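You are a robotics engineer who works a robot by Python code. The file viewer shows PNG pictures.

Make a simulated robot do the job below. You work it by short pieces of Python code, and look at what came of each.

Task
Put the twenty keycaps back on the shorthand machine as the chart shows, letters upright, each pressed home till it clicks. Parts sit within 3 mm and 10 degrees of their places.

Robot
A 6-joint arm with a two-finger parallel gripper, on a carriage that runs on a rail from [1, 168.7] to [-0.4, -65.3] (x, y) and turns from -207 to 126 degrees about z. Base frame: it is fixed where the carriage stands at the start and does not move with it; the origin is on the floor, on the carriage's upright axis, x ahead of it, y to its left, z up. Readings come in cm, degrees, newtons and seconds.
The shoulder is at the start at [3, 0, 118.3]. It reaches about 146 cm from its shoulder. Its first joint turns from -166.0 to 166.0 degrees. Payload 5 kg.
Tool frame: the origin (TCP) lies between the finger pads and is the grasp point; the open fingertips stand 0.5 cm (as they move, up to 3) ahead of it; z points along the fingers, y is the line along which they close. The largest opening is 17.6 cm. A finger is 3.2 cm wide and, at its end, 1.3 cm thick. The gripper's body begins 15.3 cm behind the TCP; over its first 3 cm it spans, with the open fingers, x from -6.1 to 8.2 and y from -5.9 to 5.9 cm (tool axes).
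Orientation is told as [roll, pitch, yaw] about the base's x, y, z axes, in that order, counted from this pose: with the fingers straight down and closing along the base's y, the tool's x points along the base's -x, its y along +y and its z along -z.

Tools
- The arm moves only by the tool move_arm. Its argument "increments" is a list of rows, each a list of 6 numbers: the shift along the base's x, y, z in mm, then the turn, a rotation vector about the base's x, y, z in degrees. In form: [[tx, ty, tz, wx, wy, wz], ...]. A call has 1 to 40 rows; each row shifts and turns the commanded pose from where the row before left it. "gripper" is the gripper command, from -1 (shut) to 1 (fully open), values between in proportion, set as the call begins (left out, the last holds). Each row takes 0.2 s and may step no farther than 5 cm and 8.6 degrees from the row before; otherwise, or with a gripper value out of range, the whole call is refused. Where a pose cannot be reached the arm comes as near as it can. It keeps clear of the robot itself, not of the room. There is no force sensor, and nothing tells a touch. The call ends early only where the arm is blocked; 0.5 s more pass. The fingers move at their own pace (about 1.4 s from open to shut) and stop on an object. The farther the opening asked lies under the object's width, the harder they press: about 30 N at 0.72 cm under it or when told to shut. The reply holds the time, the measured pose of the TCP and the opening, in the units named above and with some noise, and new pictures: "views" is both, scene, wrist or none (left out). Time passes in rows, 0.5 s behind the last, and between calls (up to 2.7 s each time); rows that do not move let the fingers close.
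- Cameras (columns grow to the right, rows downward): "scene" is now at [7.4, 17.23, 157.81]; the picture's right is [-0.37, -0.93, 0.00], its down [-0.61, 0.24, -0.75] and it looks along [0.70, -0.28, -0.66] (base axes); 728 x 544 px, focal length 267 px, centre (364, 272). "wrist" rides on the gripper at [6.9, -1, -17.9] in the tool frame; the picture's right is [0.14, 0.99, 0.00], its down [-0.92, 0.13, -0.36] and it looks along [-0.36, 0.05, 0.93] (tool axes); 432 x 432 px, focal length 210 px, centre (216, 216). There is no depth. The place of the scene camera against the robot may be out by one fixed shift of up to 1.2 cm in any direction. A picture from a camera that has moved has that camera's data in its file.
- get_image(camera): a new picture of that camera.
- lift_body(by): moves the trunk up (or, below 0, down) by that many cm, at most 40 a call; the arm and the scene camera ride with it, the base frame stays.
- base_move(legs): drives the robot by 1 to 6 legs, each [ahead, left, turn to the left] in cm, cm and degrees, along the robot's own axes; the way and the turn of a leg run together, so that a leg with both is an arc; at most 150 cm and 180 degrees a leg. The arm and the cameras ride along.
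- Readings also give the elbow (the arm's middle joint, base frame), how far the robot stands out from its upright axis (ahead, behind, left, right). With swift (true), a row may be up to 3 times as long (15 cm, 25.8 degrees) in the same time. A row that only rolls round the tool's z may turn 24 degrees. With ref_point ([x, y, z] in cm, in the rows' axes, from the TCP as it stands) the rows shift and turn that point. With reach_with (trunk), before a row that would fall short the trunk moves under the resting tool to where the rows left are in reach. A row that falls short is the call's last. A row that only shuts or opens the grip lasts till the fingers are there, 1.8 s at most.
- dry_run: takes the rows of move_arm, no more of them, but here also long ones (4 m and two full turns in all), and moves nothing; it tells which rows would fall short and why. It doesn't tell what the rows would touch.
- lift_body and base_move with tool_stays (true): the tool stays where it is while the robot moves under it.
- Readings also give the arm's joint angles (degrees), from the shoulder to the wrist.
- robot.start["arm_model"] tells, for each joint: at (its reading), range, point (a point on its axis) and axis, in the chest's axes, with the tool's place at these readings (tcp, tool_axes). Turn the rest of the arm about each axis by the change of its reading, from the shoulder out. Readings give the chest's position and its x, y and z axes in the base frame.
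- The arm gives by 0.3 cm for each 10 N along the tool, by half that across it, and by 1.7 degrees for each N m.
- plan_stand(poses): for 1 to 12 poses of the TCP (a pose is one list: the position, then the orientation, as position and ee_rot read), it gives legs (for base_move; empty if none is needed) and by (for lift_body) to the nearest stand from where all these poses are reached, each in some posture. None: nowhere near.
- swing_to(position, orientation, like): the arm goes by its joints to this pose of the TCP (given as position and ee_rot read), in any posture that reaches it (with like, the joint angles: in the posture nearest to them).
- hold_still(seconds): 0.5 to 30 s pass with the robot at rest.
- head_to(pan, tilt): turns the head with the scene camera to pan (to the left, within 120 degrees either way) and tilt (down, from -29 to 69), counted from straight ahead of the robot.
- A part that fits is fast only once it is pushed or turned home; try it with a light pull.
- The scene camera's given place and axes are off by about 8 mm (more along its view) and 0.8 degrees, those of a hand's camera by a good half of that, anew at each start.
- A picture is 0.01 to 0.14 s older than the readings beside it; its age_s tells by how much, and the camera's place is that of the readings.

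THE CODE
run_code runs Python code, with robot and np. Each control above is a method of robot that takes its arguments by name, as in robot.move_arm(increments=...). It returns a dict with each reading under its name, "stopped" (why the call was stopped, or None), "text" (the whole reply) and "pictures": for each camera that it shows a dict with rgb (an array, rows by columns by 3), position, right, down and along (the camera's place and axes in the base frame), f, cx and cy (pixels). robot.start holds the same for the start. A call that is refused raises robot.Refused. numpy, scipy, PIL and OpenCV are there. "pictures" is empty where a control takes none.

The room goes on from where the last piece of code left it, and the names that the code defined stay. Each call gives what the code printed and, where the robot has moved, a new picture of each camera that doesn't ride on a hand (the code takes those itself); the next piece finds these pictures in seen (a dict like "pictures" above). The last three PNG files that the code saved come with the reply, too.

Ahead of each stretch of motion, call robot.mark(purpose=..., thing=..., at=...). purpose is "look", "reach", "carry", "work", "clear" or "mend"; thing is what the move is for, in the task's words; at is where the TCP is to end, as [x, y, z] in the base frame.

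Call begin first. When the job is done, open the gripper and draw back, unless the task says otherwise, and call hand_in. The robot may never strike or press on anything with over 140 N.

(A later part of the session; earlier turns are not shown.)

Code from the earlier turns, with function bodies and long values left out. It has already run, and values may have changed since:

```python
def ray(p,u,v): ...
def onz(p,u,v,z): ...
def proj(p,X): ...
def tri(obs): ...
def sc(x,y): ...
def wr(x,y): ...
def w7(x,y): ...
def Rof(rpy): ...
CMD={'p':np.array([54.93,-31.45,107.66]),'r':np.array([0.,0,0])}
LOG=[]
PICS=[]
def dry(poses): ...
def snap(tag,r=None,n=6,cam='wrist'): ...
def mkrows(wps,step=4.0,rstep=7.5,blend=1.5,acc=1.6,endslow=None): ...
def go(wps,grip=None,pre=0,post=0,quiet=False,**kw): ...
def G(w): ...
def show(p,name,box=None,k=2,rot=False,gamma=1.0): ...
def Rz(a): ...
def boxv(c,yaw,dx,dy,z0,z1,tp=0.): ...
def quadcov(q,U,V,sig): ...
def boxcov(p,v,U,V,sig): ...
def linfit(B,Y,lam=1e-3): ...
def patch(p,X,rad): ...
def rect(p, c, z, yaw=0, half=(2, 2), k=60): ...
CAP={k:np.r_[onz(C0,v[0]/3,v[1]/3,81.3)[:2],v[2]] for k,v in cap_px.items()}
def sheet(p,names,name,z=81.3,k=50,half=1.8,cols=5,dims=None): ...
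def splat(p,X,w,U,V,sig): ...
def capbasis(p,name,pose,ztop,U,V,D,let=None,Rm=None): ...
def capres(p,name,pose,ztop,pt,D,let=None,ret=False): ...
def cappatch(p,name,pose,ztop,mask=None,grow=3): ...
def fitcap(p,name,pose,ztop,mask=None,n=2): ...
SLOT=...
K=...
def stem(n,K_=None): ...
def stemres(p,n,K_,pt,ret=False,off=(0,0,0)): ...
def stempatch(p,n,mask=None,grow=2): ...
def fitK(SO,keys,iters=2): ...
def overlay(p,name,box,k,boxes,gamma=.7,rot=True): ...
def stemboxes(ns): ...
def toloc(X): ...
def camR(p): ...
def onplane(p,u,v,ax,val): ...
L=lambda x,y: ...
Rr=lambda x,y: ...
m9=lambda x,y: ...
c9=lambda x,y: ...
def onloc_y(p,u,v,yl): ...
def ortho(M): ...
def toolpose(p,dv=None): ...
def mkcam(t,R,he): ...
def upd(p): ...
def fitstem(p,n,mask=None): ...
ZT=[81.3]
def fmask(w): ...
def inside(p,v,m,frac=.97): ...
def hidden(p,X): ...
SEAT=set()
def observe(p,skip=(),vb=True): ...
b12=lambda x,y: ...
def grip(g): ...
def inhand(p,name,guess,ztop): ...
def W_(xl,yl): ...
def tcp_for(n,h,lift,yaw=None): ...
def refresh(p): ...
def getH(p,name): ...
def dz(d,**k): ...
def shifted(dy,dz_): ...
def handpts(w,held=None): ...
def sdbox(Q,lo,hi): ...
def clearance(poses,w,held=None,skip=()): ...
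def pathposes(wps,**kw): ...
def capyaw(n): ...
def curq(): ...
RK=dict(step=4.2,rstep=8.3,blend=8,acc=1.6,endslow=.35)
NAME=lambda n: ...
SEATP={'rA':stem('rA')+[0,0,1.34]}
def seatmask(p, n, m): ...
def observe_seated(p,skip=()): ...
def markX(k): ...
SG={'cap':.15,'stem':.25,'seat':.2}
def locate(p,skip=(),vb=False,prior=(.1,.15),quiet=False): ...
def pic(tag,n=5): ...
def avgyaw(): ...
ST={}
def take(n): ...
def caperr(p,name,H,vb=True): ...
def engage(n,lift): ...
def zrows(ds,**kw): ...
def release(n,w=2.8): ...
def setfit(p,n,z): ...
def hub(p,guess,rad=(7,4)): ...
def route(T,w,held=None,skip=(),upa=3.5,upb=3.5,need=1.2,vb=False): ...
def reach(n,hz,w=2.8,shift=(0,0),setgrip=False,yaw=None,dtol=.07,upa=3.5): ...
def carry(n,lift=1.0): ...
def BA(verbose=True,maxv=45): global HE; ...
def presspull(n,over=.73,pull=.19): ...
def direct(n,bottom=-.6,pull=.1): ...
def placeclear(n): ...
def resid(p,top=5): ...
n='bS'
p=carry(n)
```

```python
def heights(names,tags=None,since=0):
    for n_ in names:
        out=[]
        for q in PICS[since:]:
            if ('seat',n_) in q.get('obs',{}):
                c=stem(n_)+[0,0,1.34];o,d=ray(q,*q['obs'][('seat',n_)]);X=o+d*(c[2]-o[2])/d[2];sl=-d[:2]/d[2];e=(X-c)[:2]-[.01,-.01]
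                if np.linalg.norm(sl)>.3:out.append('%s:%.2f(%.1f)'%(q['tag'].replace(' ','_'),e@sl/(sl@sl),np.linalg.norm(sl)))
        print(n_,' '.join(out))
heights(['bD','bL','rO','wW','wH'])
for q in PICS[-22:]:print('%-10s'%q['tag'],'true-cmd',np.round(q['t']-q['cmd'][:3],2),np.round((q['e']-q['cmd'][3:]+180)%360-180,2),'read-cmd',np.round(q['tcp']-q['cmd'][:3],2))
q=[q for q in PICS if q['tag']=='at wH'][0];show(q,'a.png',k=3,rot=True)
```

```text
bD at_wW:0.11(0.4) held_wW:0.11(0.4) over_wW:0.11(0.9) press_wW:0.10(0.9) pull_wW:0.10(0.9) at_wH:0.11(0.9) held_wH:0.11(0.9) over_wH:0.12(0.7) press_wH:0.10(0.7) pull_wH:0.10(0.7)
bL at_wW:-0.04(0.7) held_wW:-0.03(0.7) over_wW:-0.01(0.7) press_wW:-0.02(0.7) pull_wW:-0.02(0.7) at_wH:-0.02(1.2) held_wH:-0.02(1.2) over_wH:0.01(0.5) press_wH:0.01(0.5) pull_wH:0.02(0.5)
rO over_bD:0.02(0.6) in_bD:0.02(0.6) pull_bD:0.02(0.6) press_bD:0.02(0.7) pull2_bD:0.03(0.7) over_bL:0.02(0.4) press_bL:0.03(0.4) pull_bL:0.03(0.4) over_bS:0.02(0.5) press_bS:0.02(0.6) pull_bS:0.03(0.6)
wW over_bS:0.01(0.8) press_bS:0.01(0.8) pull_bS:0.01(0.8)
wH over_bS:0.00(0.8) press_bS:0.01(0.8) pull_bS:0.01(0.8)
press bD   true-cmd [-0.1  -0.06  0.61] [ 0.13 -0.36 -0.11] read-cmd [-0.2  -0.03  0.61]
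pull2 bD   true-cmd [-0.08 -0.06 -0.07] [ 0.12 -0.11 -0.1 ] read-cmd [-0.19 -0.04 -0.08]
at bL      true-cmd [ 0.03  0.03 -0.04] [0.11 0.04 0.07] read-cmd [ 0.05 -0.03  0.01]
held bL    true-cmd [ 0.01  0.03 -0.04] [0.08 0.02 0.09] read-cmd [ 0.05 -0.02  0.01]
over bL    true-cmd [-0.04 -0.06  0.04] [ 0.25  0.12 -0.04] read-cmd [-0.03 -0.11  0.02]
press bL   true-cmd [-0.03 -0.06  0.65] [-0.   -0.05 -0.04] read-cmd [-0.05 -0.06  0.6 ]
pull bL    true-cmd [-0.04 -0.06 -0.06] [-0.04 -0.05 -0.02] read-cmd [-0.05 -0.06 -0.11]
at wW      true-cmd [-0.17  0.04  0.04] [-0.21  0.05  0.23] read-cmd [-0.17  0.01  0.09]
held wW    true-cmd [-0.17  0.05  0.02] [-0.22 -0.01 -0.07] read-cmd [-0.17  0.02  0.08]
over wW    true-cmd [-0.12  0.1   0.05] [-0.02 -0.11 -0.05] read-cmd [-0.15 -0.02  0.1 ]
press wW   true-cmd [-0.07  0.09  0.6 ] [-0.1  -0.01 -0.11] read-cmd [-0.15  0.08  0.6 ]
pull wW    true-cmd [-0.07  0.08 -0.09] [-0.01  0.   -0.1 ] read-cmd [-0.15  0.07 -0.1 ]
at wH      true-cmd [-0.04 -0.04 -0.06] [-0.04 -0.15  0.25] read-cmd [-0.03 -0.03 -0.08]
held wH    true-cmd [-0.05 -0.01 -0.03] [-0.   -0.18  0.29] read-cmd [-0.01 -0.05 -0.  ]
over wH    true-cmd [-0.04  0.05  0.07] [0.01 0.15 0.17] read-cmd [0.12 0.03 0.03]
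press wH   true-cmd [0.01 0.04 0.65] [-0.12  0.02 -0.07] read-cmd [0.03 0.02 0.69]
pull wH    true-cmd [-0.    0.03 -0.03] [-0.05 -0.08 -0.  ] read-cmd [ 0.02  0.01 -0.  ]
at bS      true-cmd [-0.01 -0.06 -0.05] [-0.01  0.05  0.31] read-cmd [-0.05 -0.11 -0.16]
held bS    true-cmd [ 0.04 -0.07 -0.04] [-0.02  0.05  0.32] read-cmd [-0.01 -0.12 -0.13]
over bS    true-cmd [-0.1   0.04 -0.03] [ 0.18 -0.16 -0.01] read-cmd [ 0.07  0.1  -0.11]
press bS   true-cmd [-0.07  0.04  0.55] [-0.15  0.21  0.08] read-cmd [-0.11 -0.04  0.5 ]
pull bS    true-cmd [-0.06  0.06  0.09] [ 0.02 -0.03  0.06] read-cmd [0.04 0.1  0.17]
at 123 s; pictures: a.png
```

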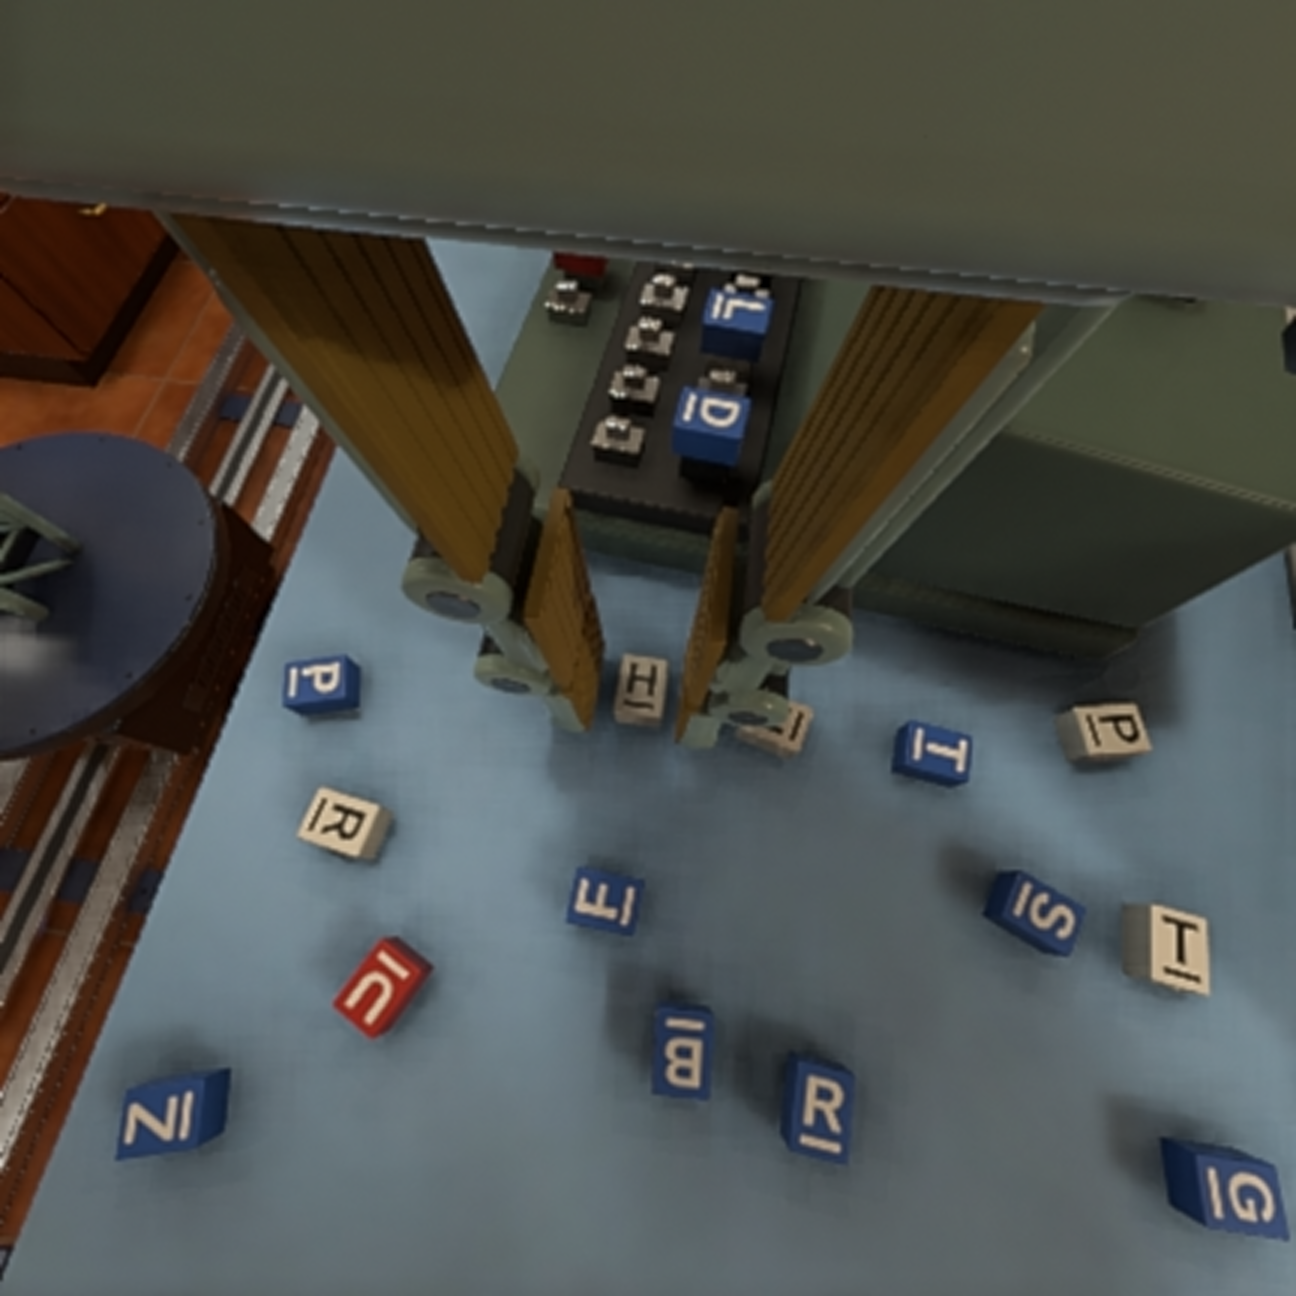

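```python
def direct(n,bottom=-.62,pull=.03,purpose='work'):
    e=ST['e'];q=curq();free=PICS[-1]['t'][2]-q[2]
    robot.mark(purpose=purpose,thing=NAME(n),at=[float(v) for v in tcp_for(n,ST['H'],0)[:3]])
    if e[2]<.6: rows=[[0,0,(.85-e[2])*5,0,0,0]]*2+[[0,0,0,0,0,0]];top=.85
    else: rows=[[-e[0]*10,-e[1]*10,(.82-e[2])*10,0,0,0]];top=.82
    rows+=[[0,0,d*10,0,0,0] for d in np.array([-.16,-.22,-.24,-.22,-.16,0])*(top-bottom)]
    h0=PICS[-1]['h'][0]
    r=robot.move_arm(increments=[[float(v) for v in x] for x in rows]);LOG.append(r);CMD['p']=q[:3]+np.sum(rows,0)[:3]/10;assert not r['stopped'],r['text']
    p=pic('press '+n);locate(p,skip=[n],quiet=True);e1=caperr(p,n,ST['H']);slip=max(0,(h0-p['h'][0])/.31)
    load=p['t'][2]-CMD['p'][2]-free;print('  load %.0f N slip %.2f'%(load/.03,slip))
    ST['e']=e1;ST['free']=free
    if e1[2]+(slip if slip>.05 else 0)>.075: print('NOT DOWN');return False
    u=load+pull
    r=zrows([u*.4,u*.32,u*.18,u*.1,0])
    p=pic('pull '+n);locate(p,skip=[n],quiet=True);e2=caperr(p,n,ST['H'],vb=False);ST['e']=e2
    ok=abs(e2[2]-e1[2])<.035;print('  pull %.1f N, cap moved %.3f, holds %s'%((CMD['p'][2]+free-p['t'][2])/.03,e2[2]-e1[2],ok));return ok
ok=direct('bS',purpose='mend')
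```

```text
cap bottom minus stem [ 0.013 -0.012 -0.028] | in hand [-0.062  0.014] dyaw 1.5 fit 8
  load 20 N slip 0.00
  pull 1.0 N, cap moved -0.001, holds True
at 126 s; pictures: scene
```

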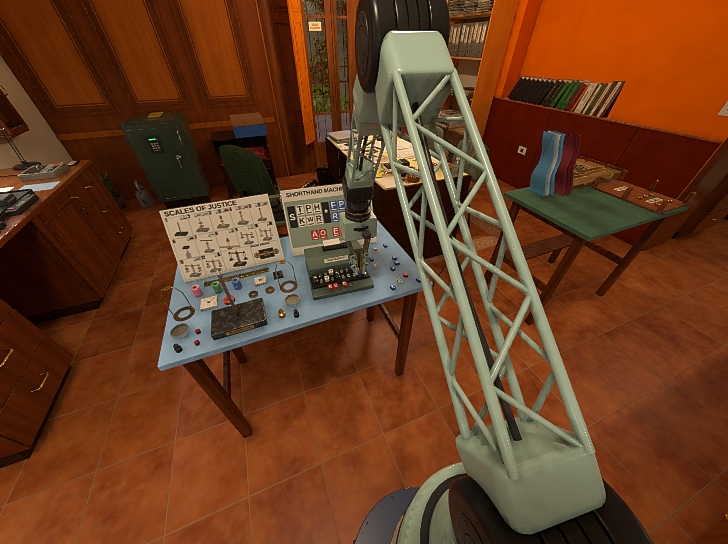

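```python
release('bS')
n='bD';c=stem(n);off=PICS[-1]['t']-CMD['p'];off[2]=ST['free']
T=np.r_[c[:2]-off[:2]+(Rz(K['yaw'])@[-.05,0,0])[:2],c[2]+1.41+2.55-off[2],0,0,K['yaw']]
wp=[np.r_[CMD['p'][:2],T[2]+1.6,0,0,K['yaw']],T+[0,0,1.6,0,0,0],T]
print(clearance([q for q in pathposes(wp,step=2,acc=.9,blend=1.5)],2.8)[:4])
robot.mark(purpose='mend',thing=NAME(n),at=[float(v) for v in T[:3]])
r=go(wp,step=2,acc=.9,blend=1.5,endslow=.5,post=1)
p=pic('re '+n);locate(p,skip=[n]);print('hand minus stem',np.round(Rz(-K['yaw'])@(p['t']-c),2))
show(p,'a.png',(96,130,336,290),5,rot=True,gamma=.8)
```

```text
grip t 126.8 w 2.8 [85.64, -12.17, 88.16] None
[(0.13, '@bG'), (0.13, '@bZ'), (0.2, '@bT'), (0.29, '@bD')]
8 rows t 128.6 pos [88.44, -14.95, 88.69] [-0.1, 0.0, -5.8] err [-0.06 -0.15 -0.07] w 2.8 stopped None
 re bD: 20 marks rms 0.78 tool [ 88.42 -14.82  88.89] minus cmd [-0.07 -0.02  0.13] [-0.07  0.04  0.06] w 2.8
hand minus stem [-0.04 -0.06  4.  ]
at 129 s; pictures: scene, a.png
```

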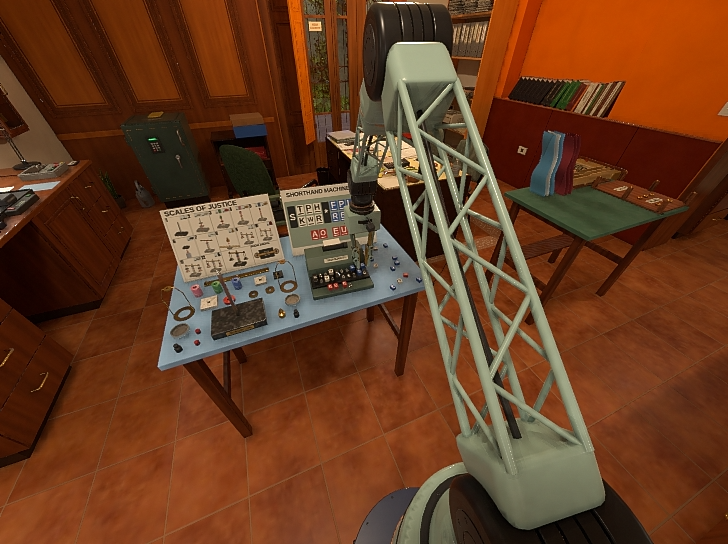

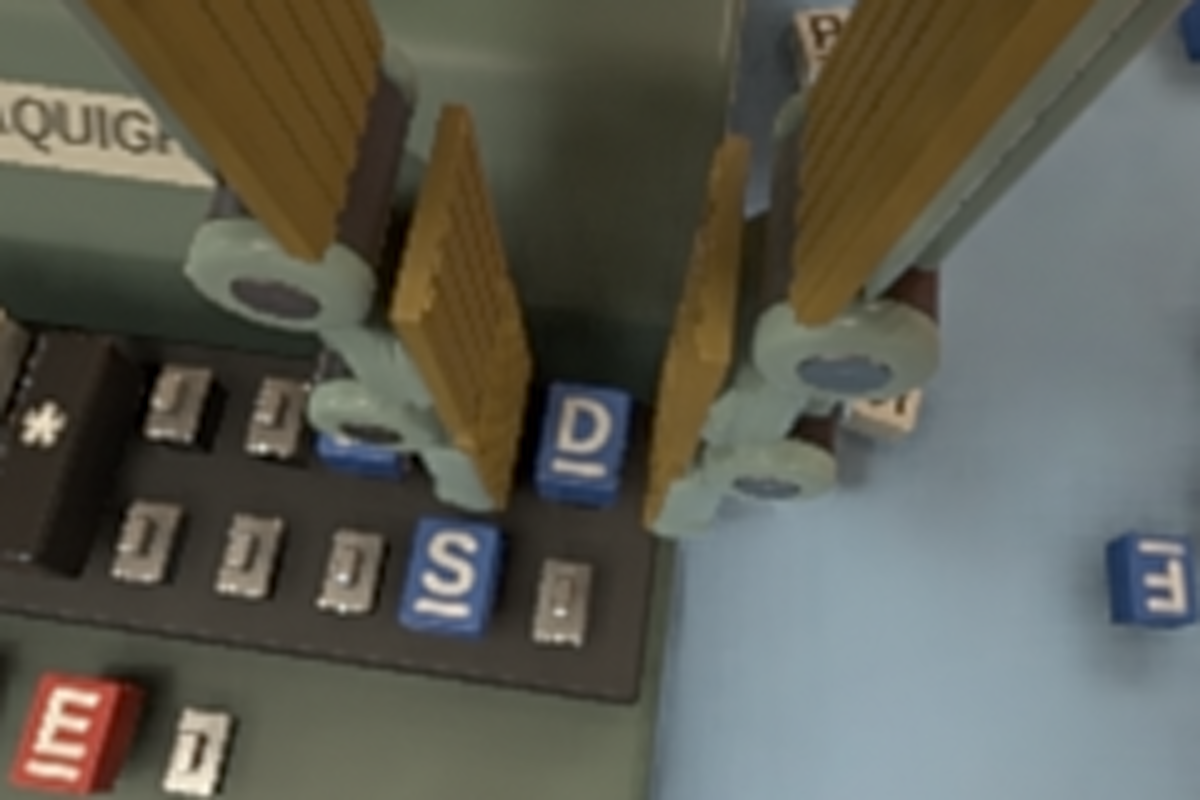

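```python
free=p['t'][2]-CMD['p'][2]
r=grip(G(.7));SEAT.discard(n)
p=pic('held2 '+n);locate(p,skip=[n])
ST['H']=np.array([-.04,0,p['t'][2]-c[2]-1.41]);ST['e']=caperr(p,n,ST['H']);ST['H'][0]=p['h'][0]
ok=direct('bD',purpose='mend')
```

```text
grip t 129.1 w 1.61 [88.36, -14.81, 88.89] None
 held2 bD: 22 marks rms 0.95 tool [ 88.35 -14.79  88.91] minus cmd [-0.14  0.01  0.14] [-0.08  0.04  0.07] w 1.61
  cap bottom minus stem [ 0.044 -0.047  0.11 ] | in hand [-0.162 -0.001] dyaw -0.1 fit 8
  cap bottom minus stem [ 0.021 -0.026 -0.035] | in hand [-0.163 -0.002] dyaw 0.4 fit 7
  load 19 N slip 0.00
  pull 0.9 N, cap moved 0.002, holds True
at 132 s; pictures: scene
```

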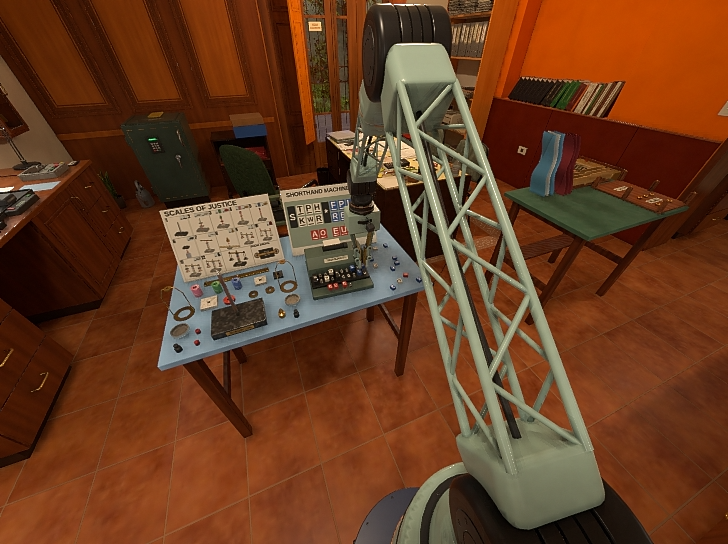

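```python
def forget(n):
    for q in PICS:q.get('obs',{}).pop(('seat',n),None)
forget('bD');release('bD');i0=len(PICS)
n='wT';p=reach(n,2.64,shift=(-.05,0));H=take(n);p=carry(n)
assert np.abs(ST['e'][:2]).max()<.3 and p['nm']>=6 and placeclear(n)>0
ok=direct(n)
heights(sorted(SEAT),since=i0)
show(PICS[-1],'a.png',(16,130,376,290),4,rot=True,gamma=.8)
```

```text
grip t 132.9 w 2.82 [88.53, -14.59, 88.57] None
== wT clear [(2.25, 'chart'), (2.98, 'bG')]
 at wT: 9 marks rms 0.48 tool [103.97 -27.75  83.88] minus cmd [0.02 0.18 0.08] [-0.03  0.05 -0.09] w 2.82
  off [0.18 0.   0.06]
grip t 137.6 w 1.6 [104.04, -27.78, 83.9] None
 held wT: 7 marks rms 0.49 tool [103.95 -27.75  83.91] minus cmd [0.   0.18 0.11] [-0.08  0.04 -0.09] w 1.6
 in hand wT world [103.89 -27.87  80.9 ] tool [0.13  0.043 2.727] dyaw -1.0 e 9.8
 grip depth 0.27
 over wT: 16 marks rms 0.70 tool [90.32  3.13 89.99] minus cmd [-0.08  0.03  0.08] [0.02 0.01 0.11] w 1.6
  cap bottom minus stem [-0.061 -0.015  1.076] | in hand [0.109 0.024] dyaw -0.3 fit 12
  at seat clear [(0.2, 'S'), (0.36, '@wP'), (0.43, 'body')]
  cap bottom minus stem [ 0.036 -0.029  0.022] | in hand [0.106 0.021] dyaw -0.5 fit 13
  load 21 N slip 0.01
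  pull 0.9 N, cap moved 0.003, holds True
bD over_wT:-0.01(0.8) press_wT:-0.01(0.9) pull_wT:-0.01(0.9)
bL over_wT:0.01(0.6) press_wT:0.01(0.7) pull_wT:0.01(0.7)
bS at_wT:0.01(1.8) held_wT:0.01(1.8) over_wT:-0.04(0.7) press_wT:-0.03(0.7) pull_wT:-0.03(0.7)
rA 
rE over_wT:0.02(0.3) press_wT:0.04(0.3) pull_wT:0.04(0.3)
rO 
wH 
wW
at 144 s; pictures: scene, a.png
```

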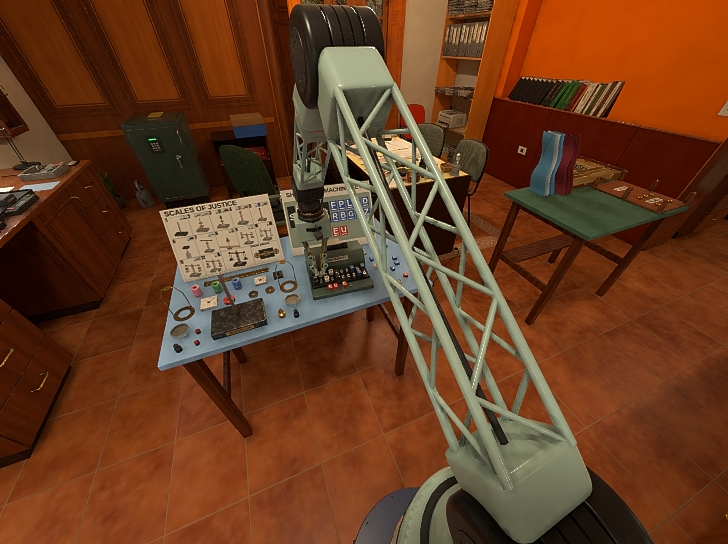

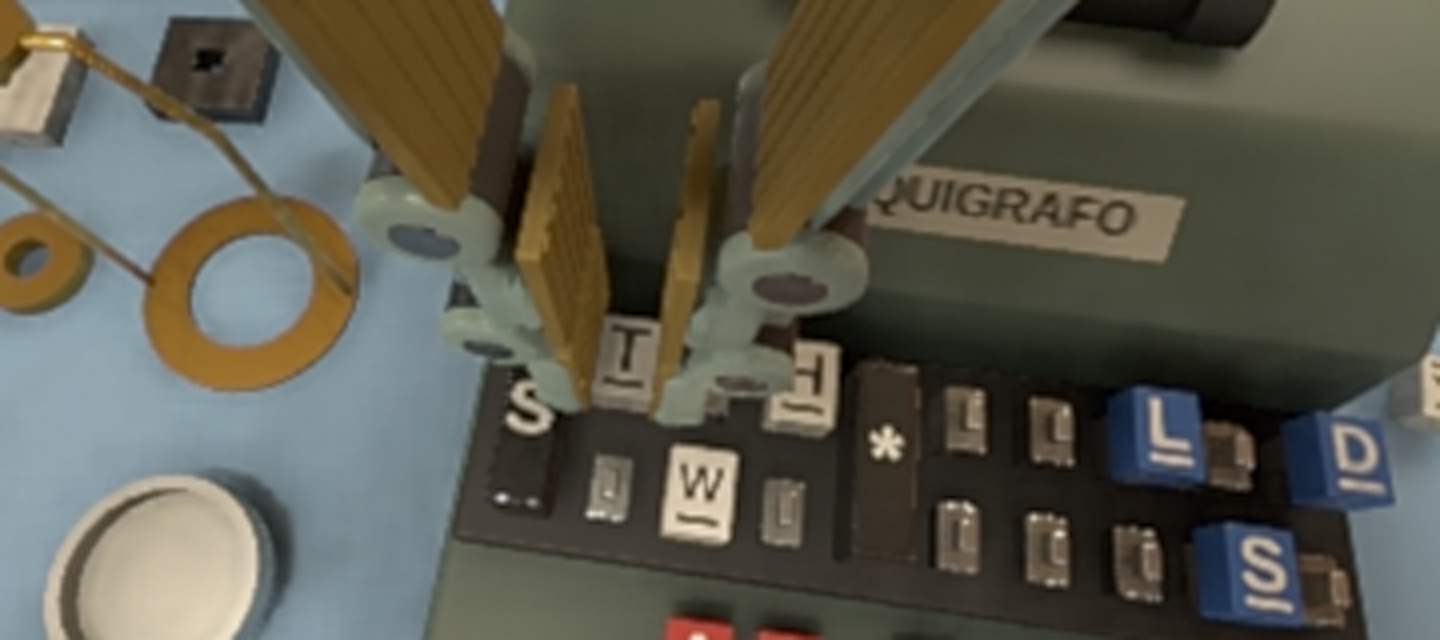

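```python
release('wT',2.6);i0=len(PICS)
print(dry([[87.2,-28.8,88,0,0,-90],[87.2,-28.8,83.7,0,0,capyaw('bF')]]))
n='bF';p=reach(n,2.63,w=2.6,shift=(-.05,-.05));H=take(n);p=carry(n)
assert np.abs(ST['e'][:2]).max()<.3 and p['nm']>=6 and placeclear(n)>0
ok=direct(n)
heights(sorted(SEAT),since=i0)
show(PICS[-1],'a.png',(36,130,396,290),4,rot=True,gamma=.8)
```

```text
grip t 144.7 w 2.56 [90.45, 3.3, 88.98] None
every row is in reach
== bF clear [(0.43, 'bB'), (3.17, 'rU')]
 at bF: 9 marks rms 0.52 tool [ 87.04 -28.75  83.75] minus cmd [-0.18  0.04 -0.05] [0.07 0.04 0.16] w 2.56
  off [ 0.18 -0.02 -0.07]
grip t 151.5 w 1.62 [87.09, -28.78, 83.66] None
 held bF: 7 marks rms 0.53 tool [ 87.04 -28.75  83.74] minus cmd [-0.18  0.04 -0.06] [0.05 0.06 0.16] w 1.62
 in hand bF world [ 87.18 -28.75 176.29] tool [ 0.136 -0.014  2.554] dyaw -0.0 e 7.1
 grip depth 0.45
 over bF: 21 marks rms 0.86 tool [89.54 -5.79 89.79] minus cmd [0.03 0.02 0.04] [ 0.19 -0.21 -0.04] w 1.62
  cap bottom minus stem [0.058 0.041 1.039] | in hand [ 0.128 -0.033] dyaw -1.1 fit 9
  at seat clear [(0.02, 'star'), (0.18, '@bP'), (0.42, 'body')]
  cap bottom minus stem [ 0.013 -0.031  0.009] | in hand [ 0.129 -0.032] dyaw -1.1 fit 8
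  load 21 N slip 0.00
  pull 0.9 N, cap moved 0.003, holds True
bD at_bF:-0.00(0.9) held_bF:-0.00(0.9) over_bF:-0.01(0.5) press_bF:-0.02(0.5) pull_bF:-0.01(0.5)
bL 
bS at_bF:0.02(1.1) held_bF:0.02(1.1) over_bF:-0.10(0.3) press_bF:-0.10(0.3) pull_bF:-0.10(0.3)
rA over_bF:0.03(0.3) press_bF:0.03(0.3) pull_bF:0.03(0.3)
rE 
rO 
wH 
wT over_bF:0.02(0.6) press_bF:0.02(0.6) pull_bF:0.02(0.6)
wW over_bF:0.04(0.4) press_bF:0.03(0.4) pull_bF:0.04(0.4)
at 160 s; pictures: scene, a.png
```

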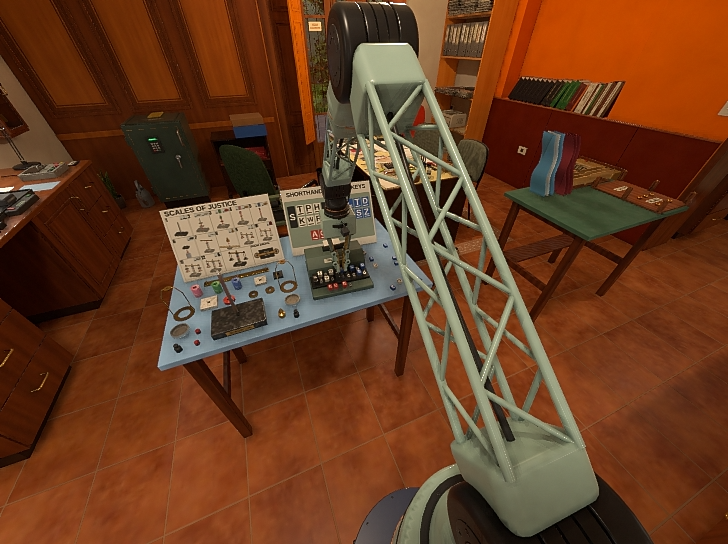

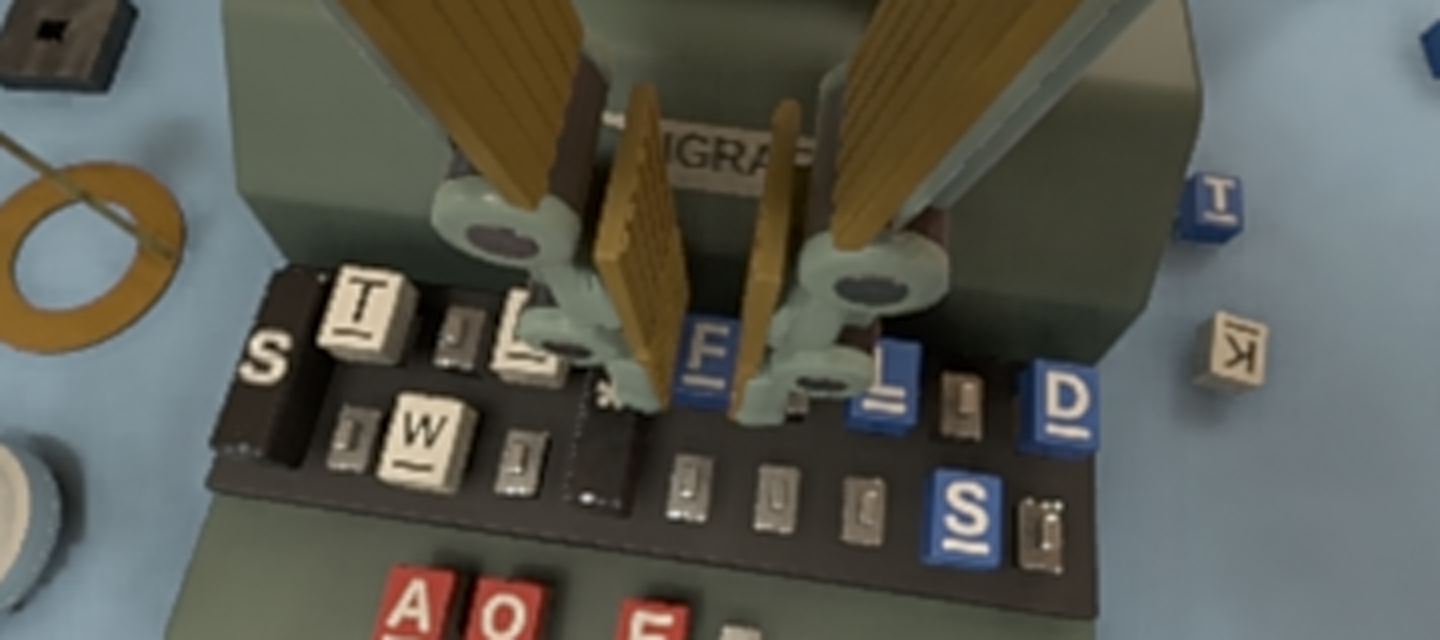

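```python
def reach_h(n,hz,w,shift=(0,0),setgrip=False,yaw=None,upa=3.5,need=.3):
    avgyaw();c=CAP[n];yaw=capyaw(n) if yaw is None else yaw
    xy=c[:2]+(Rz(yaw)@[shift[0],shift[1],0])[:2]
    T=np.array([xy[0],xy[1],ZT[0]+hz,0,0,yaw]);cl=clearance([T+[0,0,z,0,0,0] for z in(0,.5,1,2)],w,skip=[n]);print('==',n,'clear',cl[:2])
    assert cl[0][0]>need
    wp=route(T+[0,0,1.0,0,0,0],w,upa=upa,upb=3)
    robot.mark(purpose='reach',thing=NAME(n),at=[float(v) for v in T[:3]])
    r=go(wp,grip=G(w) if setgrip else None,quiet=True,post=1,**RK);assert not r['stopped'],r['text']
    p=pic('at '+n);locate(p);e=p['t']-T[:3];print('  off',np.round(Rz(yaw).T@e,2))
    q=curq();r=go([q-[e[0],e[1],.3,0,0,0],q-np.r_[e,0,0,0]],step=.5,acc=.4,quiet=True);assert not r['stopped']
    return p
release('bF',2.3);i0=len(PICS)
n='bB';p=reach_h(n,2.56,2.3,shift=(-.1,-.03));H=take(n);p=carry(n)
assert np.abs(ST['e'][:2]).max()<.3 and p['nm']>=6 and placeclear(n)>0
ok=direct(n)
heights(sorted(SEAT),since=i0)
show(PICS[-1],'a.png',(36,130,396,290),4,rot=True,gamma=.8)
```

```text
grip t 161.1 w 2.31 [89.57, -5.67, 88.65] None
== bB clear [(0.5, 'bR'), (5.07, 'rU')]
 at bB: 9 marks rms 0.21 tool [ 89.78 -32.14  84.76] minus cmd [-0.09  0.15  0.01] [-0.02 -0.08  0.18] w 2.31
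  off [-0.15 -0.09  1.01]
grip t 166.4 w 1.59 [90.01, -32.4, 83.8] None
 held bB: 8 marks rms 0.28 tool [ 89.92 -32.38  83.81] minus cmd [-0.04  0.06  0.08] [-0.02 -0.06  0.18] w 1.59
 in hand bB world [ 89.97 -32.38 -88.81] tool [-2.000e-03  5.100e-02  2.623e+00] dyaw -1.4 e 10.3
 grip depth 0.38
 over bB: 14 marks rms 1.11 tool [86.01 -7.53 89.38] minus cmd [-0.15  0.26  0.08] [ 0.08 -0.11  0.02] w 1.59
  cap bottom minus stem [-0.143  0.218  1.076] | in hand [-0.007 -0.011] dyaw 0.4 fit 9
  at seat clear [(0.25, '@bG'), (0.25, '@bR'), (0.34, '@bF')]
  cap bottom minus stem [ 0.013 -0.014 -0.003] | in hand [-0.007 -0.008] dyaw 0.5 fit 8
  load 21 N slip 0.00
  pull 0.9 N, cap moved 0.003, holds True
bD 
bF 
bL 
bS 
rA over_bB:0.02(0.4) press_bB:0.03(0.5) pull_bB:0.03(0.5)
rE 
rO over_bB:0.01(0.3) press_bB:0.02(0.4) pull_bB:0.02(0.4)
wH 
wT over_bB:-0.02(0.7) press_bB:-0.01(0.8) pull_bB:-0.01(0.8)
wW over_bB:-0.00(0.6) press_bB:0.01(0.6) pull_bB:0.01(0.6)
at 173 s; pictures: scene, a.png
```

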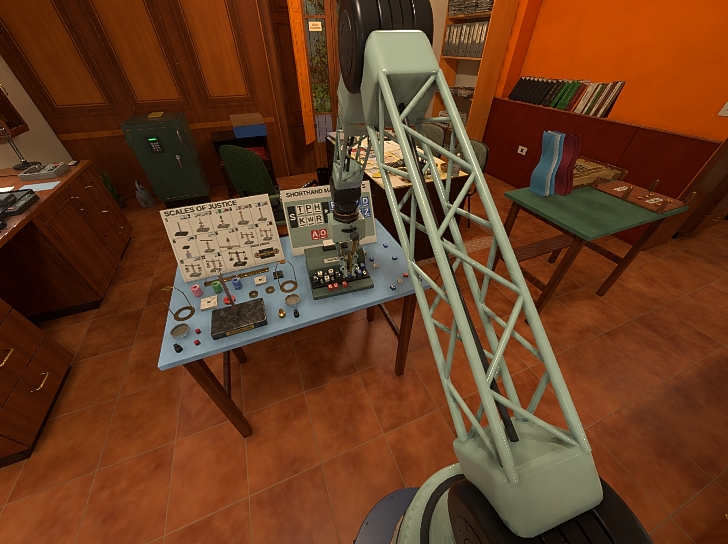

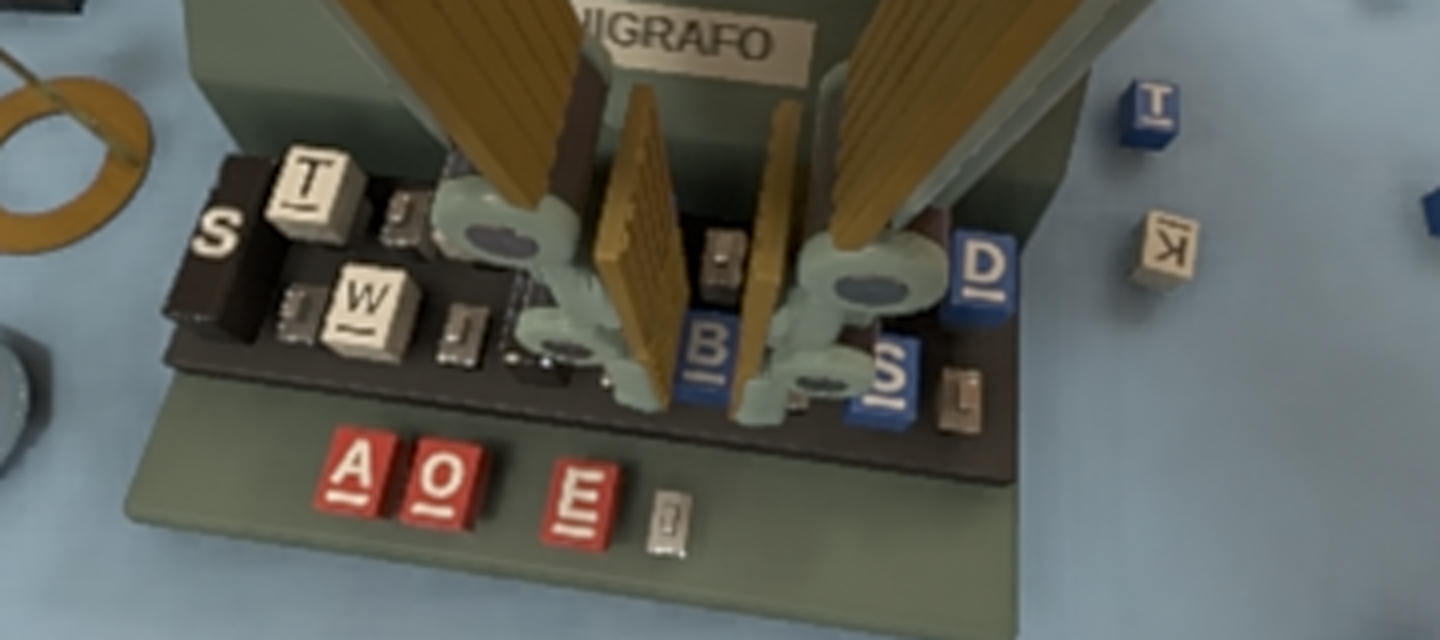

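```python
SG['stem']=.4
_obs0=observe
def observe(p,skip=(),vb=True):
    sk=list(skip);o=toloc(p['position'])
    hide=[]
    for n_ in SLOT:
        if n_ in SEAT:continue
        cl=toloc(stem(n_));sl=(o[1]-cl[1])/(o[2]-cl[2]);r_,cc=SLOT[n_];nb=cc-np.sign(sl)
        if abs(sl)>.3 and ((r_<2 and nb in(0,-4)) or any(SLOT[q][0]==r_ and abs(SLOT[q][1]-nb)<.1 for q in SEAT)):hide.append(n_)
    out=_obs0(p,sk,vb)
    for n_ in hide:p['obs'].pop(('stem',n_),None)
    return out
def twophase(n):
    H=ST['H'];lift=2.97-H[2]+.06
    p=engage(n,lift)
    assert ST['e'][2]<min(.56,lift+.14),'not on the blade'
    assert np.abs(ST['e'][:2]).max()<.14,'off the axis'
    r=grip(G(2.2));r=zrows([.28,.22])
    p=pic('up '+n);locate(p,skip=[n],quiet=True);d=setfit(p,n,1.44);del SEATP[n]
    assert abs(d[0])<.2 and abs(d[1])<.12 and abs(d[2])<6,'cap askew'
    return fingerpress(n,p)
def fingerpress(n,p,over=.72):
    c=stem(n);free=p['t'][2]-CMD['p'][2]
    robot.mark(purpose='work',thing=NAME(n),at=[float(c[0]),float(c[1]),float(c[2]+4.08)])
    r=grip(-1)
    e=p['t']-c;d=e[2]-4.08+over
    rows=[[-e[0]*10*a,-e[1]*10*a,-d*10*b,0,0,0] for a,b in((.7,.14),(.3,.22),(0,.24),(0,.22),(0,.18),(0,0))]
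    r=robot.move_arm(increments=[[float(v) for v in x] for x in rows]);LOG.append(r);CMD['p']=CMD['p']+np.sum(rows,0)[:3]/10;assert not r['stopped'],r['text']
    p=pic('press '+n);locate(p,skip=[n],quiet=True);z=p['t'][2]-c[2]
    print('  pressed: tcp over plate %.3f load %.0f N side'%(z,(p['t'][2]-CMD['p'][2]-free)/.03),np.round((p['t']-c)[:2],2),'roll/pitch',np.round(p['e'][:2],2),'marks',p['nm'])
    SEAT.add(n);SEATP[n]=c+[0,0,1.34];return z<4.14
release('bB');BA();i0=len(PICS)
n='rU';p=reach(n,2.66,shift=(-.1,0));H=take(n);p=carry(n)
assert np.abs(ST['e'][:2]).max()<.3 and p['nm']>=6
ok=twophase(n);print(ok)
heights(sorted(SEAT),since=i0)
show(PICS[-2],'a.png',(36,130,396,290),4,rot=True,gamma=.8)
```

```text
grip t 173.5 w 2.8 [86.31, -7.95, 88.26] None
HE [-0.453 -0.211  0.243  0.129 -0.441 -0.003] ztop 81.195 views 26 rms 0.36
{'x': 86.599, 'y': -3.276, 'yaw': -5.693, 'pitch': 2.251, 'dx0': 2.995, 'dx2': -3.995, 'z0': 84.891, 'z1': 84.386, 'z2': 83.063, 'cA': -1.81, 'cO': -0.808, 'cE': 0.796, 'cU': 1.792}
rA [ 0.01 -0.01  1.36] +-0.04; rE [ 0.   -0.01  1.35] +-0.03; rO [ 0.01 -0.01  1.36] +-0.04; bD [-0.   -0.01  1.33] +-0.02; bL [-0.   -0.03  1.33] +-0.02; wW [ 0.02 -0.    1.33] +-0.04; wH [ 0.01 -0.01  1.34] +-0.08; bS [-0.    0.02  1.34] +-0.02; wT [ 0.03 -0.01  1.32] +-0.08; bF [ 0.   -0.    1.34] +-0.15; bB [ 0.   -0.    1.34] +-0.15
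== rU clear [(0.62, 'wR'), (2.69, 'bZ')]
 at rU: 6 marks rms 0.20 tool [ 81.06 -31.73  83.8 ] minus cmd [-0.07  0.15 -0.04] [-0.06 -0.06 -0.11] w 2.8
  off [-0.11 -0.13 -0.06]
grip t 178.4 w 1.6 [81.19, -31.78, 83.89] None
 held rU: 5 marks rms 0.16 tool [ 81.05 -31.73  83.84] minus cmd [-0.08  0.16  0.01] [-0.03 -0.07 -0.11] w 1.6
 in hand rU world [  80.99  -31.92 -116.65] tool [-0.191  0.029  2.647] dyaw -0.6 e 4.5
 grip depth 0.35
 over rU: 6 marks rms 0.16 tool [81.96 -6.89 88.1 ] minus cmd [-0.07  0.02  0.09] [ 0.01 -0.11 -0.03] w 1.6
  cap bottom minus stem [-0.049 -0.014  1.089] | in hand [-0.204  0.007] dyaw 1.8 fit 8
 in rU: 5 marks rms 0.29 tool [82.04 -6.83 87.36] minus cmd [-0.04  0.06  0.06] [-0.36  0.05 -0.14] w 1.6
  cap bottom minus stem [0.016 0.022 0.349] | in hand [-0.205  0.003] dyaw 2.1 fit 8
grip t 184.8 w 2.2 [82.18, -6.76, 87.3] None
  on stem: off [0.02 0.01 0.33] fit 8
grip t 186.4 w 0.01 [81.97, -6.65, 87.85] None
  pressed: tcp over plate 4.064 load 23 N side [-0.06 -0.14] roll/pitch [-0.22 -0.06] marks 8
True
bB 
bD 
bF up_rU:-0.02(0.7)
bL 
bS 
rA over_rU:0.02(0.5) in_rU:0.04(0.5) up_rU:0.04(0.5) press_rU:0.02(0.6)
rE 
rO press_rU:0.01(0.5)
rU 
wH 
wT 
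wW press_rU:0.01(0.8)
at 188 s; pictures: scene, a.png
```

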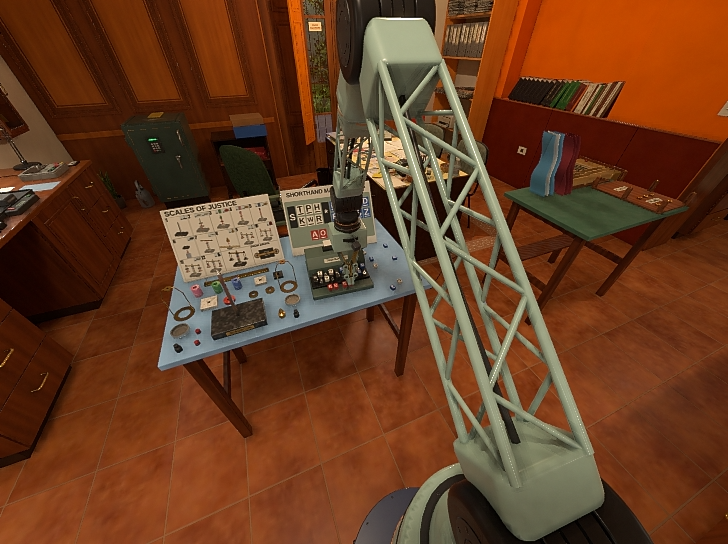

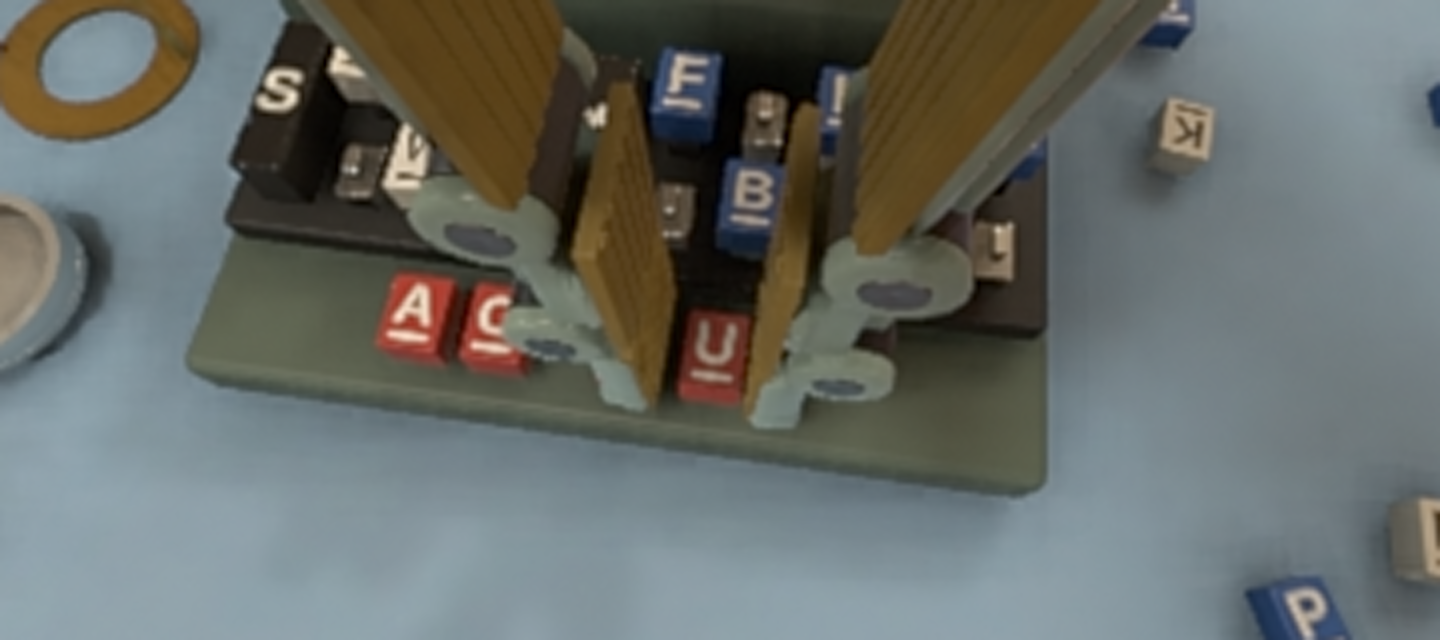

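```python
def twophase(n):
    H=ST['H'];lift=2.97-H[2]+.06
    p=engage(n,lift);side=(p['t']-stem(n))[:2]
    assert ST['e'][2]<min(.56,lift+.14),'not on the blade'
    assert np.abs(ST['e'][:2]).max()<.14,'off the axis'
    r=grip(G(2.2));r=zrows([.28,.22])
    p=pic('up '+n);locate(p,skip=[n],quiet=True);d=setfit(p,n,1.44);del SEATP[n]
    assert abs(d[0])<.2 and abs(d[1])<.12 and abs(d[2])<6,'cap askew'
    return fingerpress(n,p,side)
def fingerpress(n,p,side,over=.72):
    c=stem(n);free=p['t'][2]-CMD['p'][2]
    robot.mark(purpose='work',thing=NAME(n),at=[float(c[0]),float(c[1]),float(c[2]+4.08)])
    r=grip(-1)
    d=p['t'][2]-c[2]-4.08+over
    rows=[[-side[0]*10*a,-side[1]*10*a,-d*10*b,0,0,0] for a,b in((.7,.14),(.3,.22),(0,.24),(0,.22),(0,.18),(0,0))]
    r=robot.move_arm(increments=[[float(v) for v in x] for x in rows]);LOG.append(r);CMD['p']=CMD['p']+np.sum(rows,0)[:3]/10;assert not r['stopped'],r['text']
    p=pic('press '+n);locate(p,skip=[n],quiet=True);z=p['t'][2]-c[2]
    print('  pressed: tcp over plate %.3f load %.0f N side'%(z,(p['t'][2]-CMD['p'][2]-free)/.03),np.round((p['t']-c)[:2],2),'roll/pitch',np.round(p['e'][:2],2),'marks',p['nm'])
    SEAT.add(n);SEATP[n]=c+[0,0,1.34];return z<4.14
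def heights(names,since=0):
    out=[]
    for n_ in names:
        a=b=0
        for q in PICS[since:]:
            if ('seat',n_) in q.get('obs',{}):
                c=stem(n_)+[0,0,1.34];o,d=ray(q,*q['obs'][('seat',n_)]);X=o+d*(c[2]-o[2])/d[2];sl=-d[:2]/d[2];e=(X-c)[:2]-[.01,-.01]
                if np.linalg.norm(sl)>.45:a+=e@sl;b+=sl@sl
        if b:out.append('%s %.2f'%(n_,a/b))
    print('heights over seat:','; '.join(out))
def setcheck(n):
    T=tcp_for(n,ST['H'],2.97-ST['H'][2]+.06);cl=[c for c in clearance([T],2.2,skip=[n])][:4];print('  at set clear',cl)
    return all(v>.1 or (k[0]=='@' and SLOT[k[1:]][0]==SLOT[n][0]) or k in('star','S') for v,k in cl)
i0=len(PICS)
n='bZ';p=reach(n,2.66,shift=(-.12,0),setgrip=True,upa=4.5);H=take(n);p=carry(n)
assert np.abs(ST['e'][:2]).max()<.3 and p['nm']>=5 and setcheck(n)
ok=twophase(n);print(ok)
heights(sorted(SEAT),since=i0)
show(PICS[-2],'a.png',(36,130,396,290),4,rot=True,gamma=.8)
```

```text
== bZ clear [(4.32, 'wR'), (7.88, 'bP')]
 at bZ: 3 marks rms 0.20 tool [ 76.3  -35.52  83.8 ] minus cmd [-0.12  0.2  -0.03] [-0.03 -0.01  0.26] w 2.8
  off [ 0.06 -0.22 -0.05]
grip t 194.2 w 1.61 [76.28, -35.56, 83.62] None
 held bZ: 2 marks rms 0.03 tool [ 76.3  -35.5   83.75] minus cmd [-0.11  0.21 -0.09] [-0.05 -0.01  0.28] w 1.61
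 in hand bZ world [  76.26  -35.53 -164.79] tool [-0.054  0.019  2.552] dyaw -0.3 e 6.2
 grip depth 0.45
 over bZ: 11 marks rms 0.16 tool [ 85.25 -14.31  89.15] minus cmd [-0.17  0.18 -0.09] [ 0.09 -0.29 -0.08] w 1.61
  cap bottom minus stem [-0.142  0.164  0.915] | in hand [-0.068  0.007] dyaw 1.0 fit 8
  at set clear [(-0.01, '@bS'), (0.49, '@bD'), (1.06, '@bT'), (1.35, '@bL')]
 in bZ: 11 marks rms 0.16 tool [ 85.38 -14.52  88.82] minus cmd [-0.19  0.13  0.02] [ 0.08 -0.3  -0.11] w 1.61
  cap bottom minus stem [-0.017 -0.049  0.582] | in hand [-0.068  0.008] dyaw 1.1 fit 8
Traceback (most recent call last):
  File "code57", line 37, in <module>
    ok=twophase(n);print(ok)
  File "code57", line 5, in twophase
    assert ST['e'][2]<min(.56,lift+.14),'not on the blade'
           ^^^^^^^^^^^^^^^^^^^^^^^^^^^^
AssertionError: not on the blade
at 201 s; pictures: scene
```

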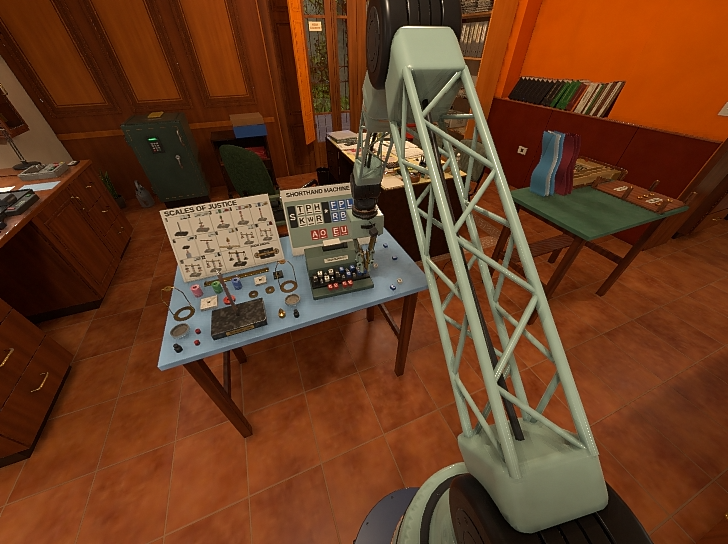

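```python
e=ST['e']
r=go([curq()+[-e[0],-e[1],-.13,0,0,0]],step=.2,acc=.2,post=1)
p=pic('in2 '+n);locate(p,skip=[n]);ST['e']=caperr(p,n,ST['H']);print('tip over neighbour',round(p['t'][2]-2.965-stem(n)[2]-1.33,2))
show(p,'a.png',(156,150,276,250),10,rot=True,gamma=.7)
```

```text
3 rows t 201.3 pos [85.34, -14.49, 88.62] [0.1, -0.3, -6.0] err [-0.25  0.11 -0.05] w 1.61 stopped None
 in2 bZ: 11 marks rms 0.23 tool [ 85.37 -14.53  88.71] minus cmd [-0.22  0.08  0.03] [ 0.11 -0.31 -0.11] w 1.61
  cap bottom minus stem [-0.027 -0.052  0.468] | in hand [-0.068  0.008] dyaw 1.1 fit 9
tip over neighbour 0.02
at 201 s; pictures: scene, a.png
```

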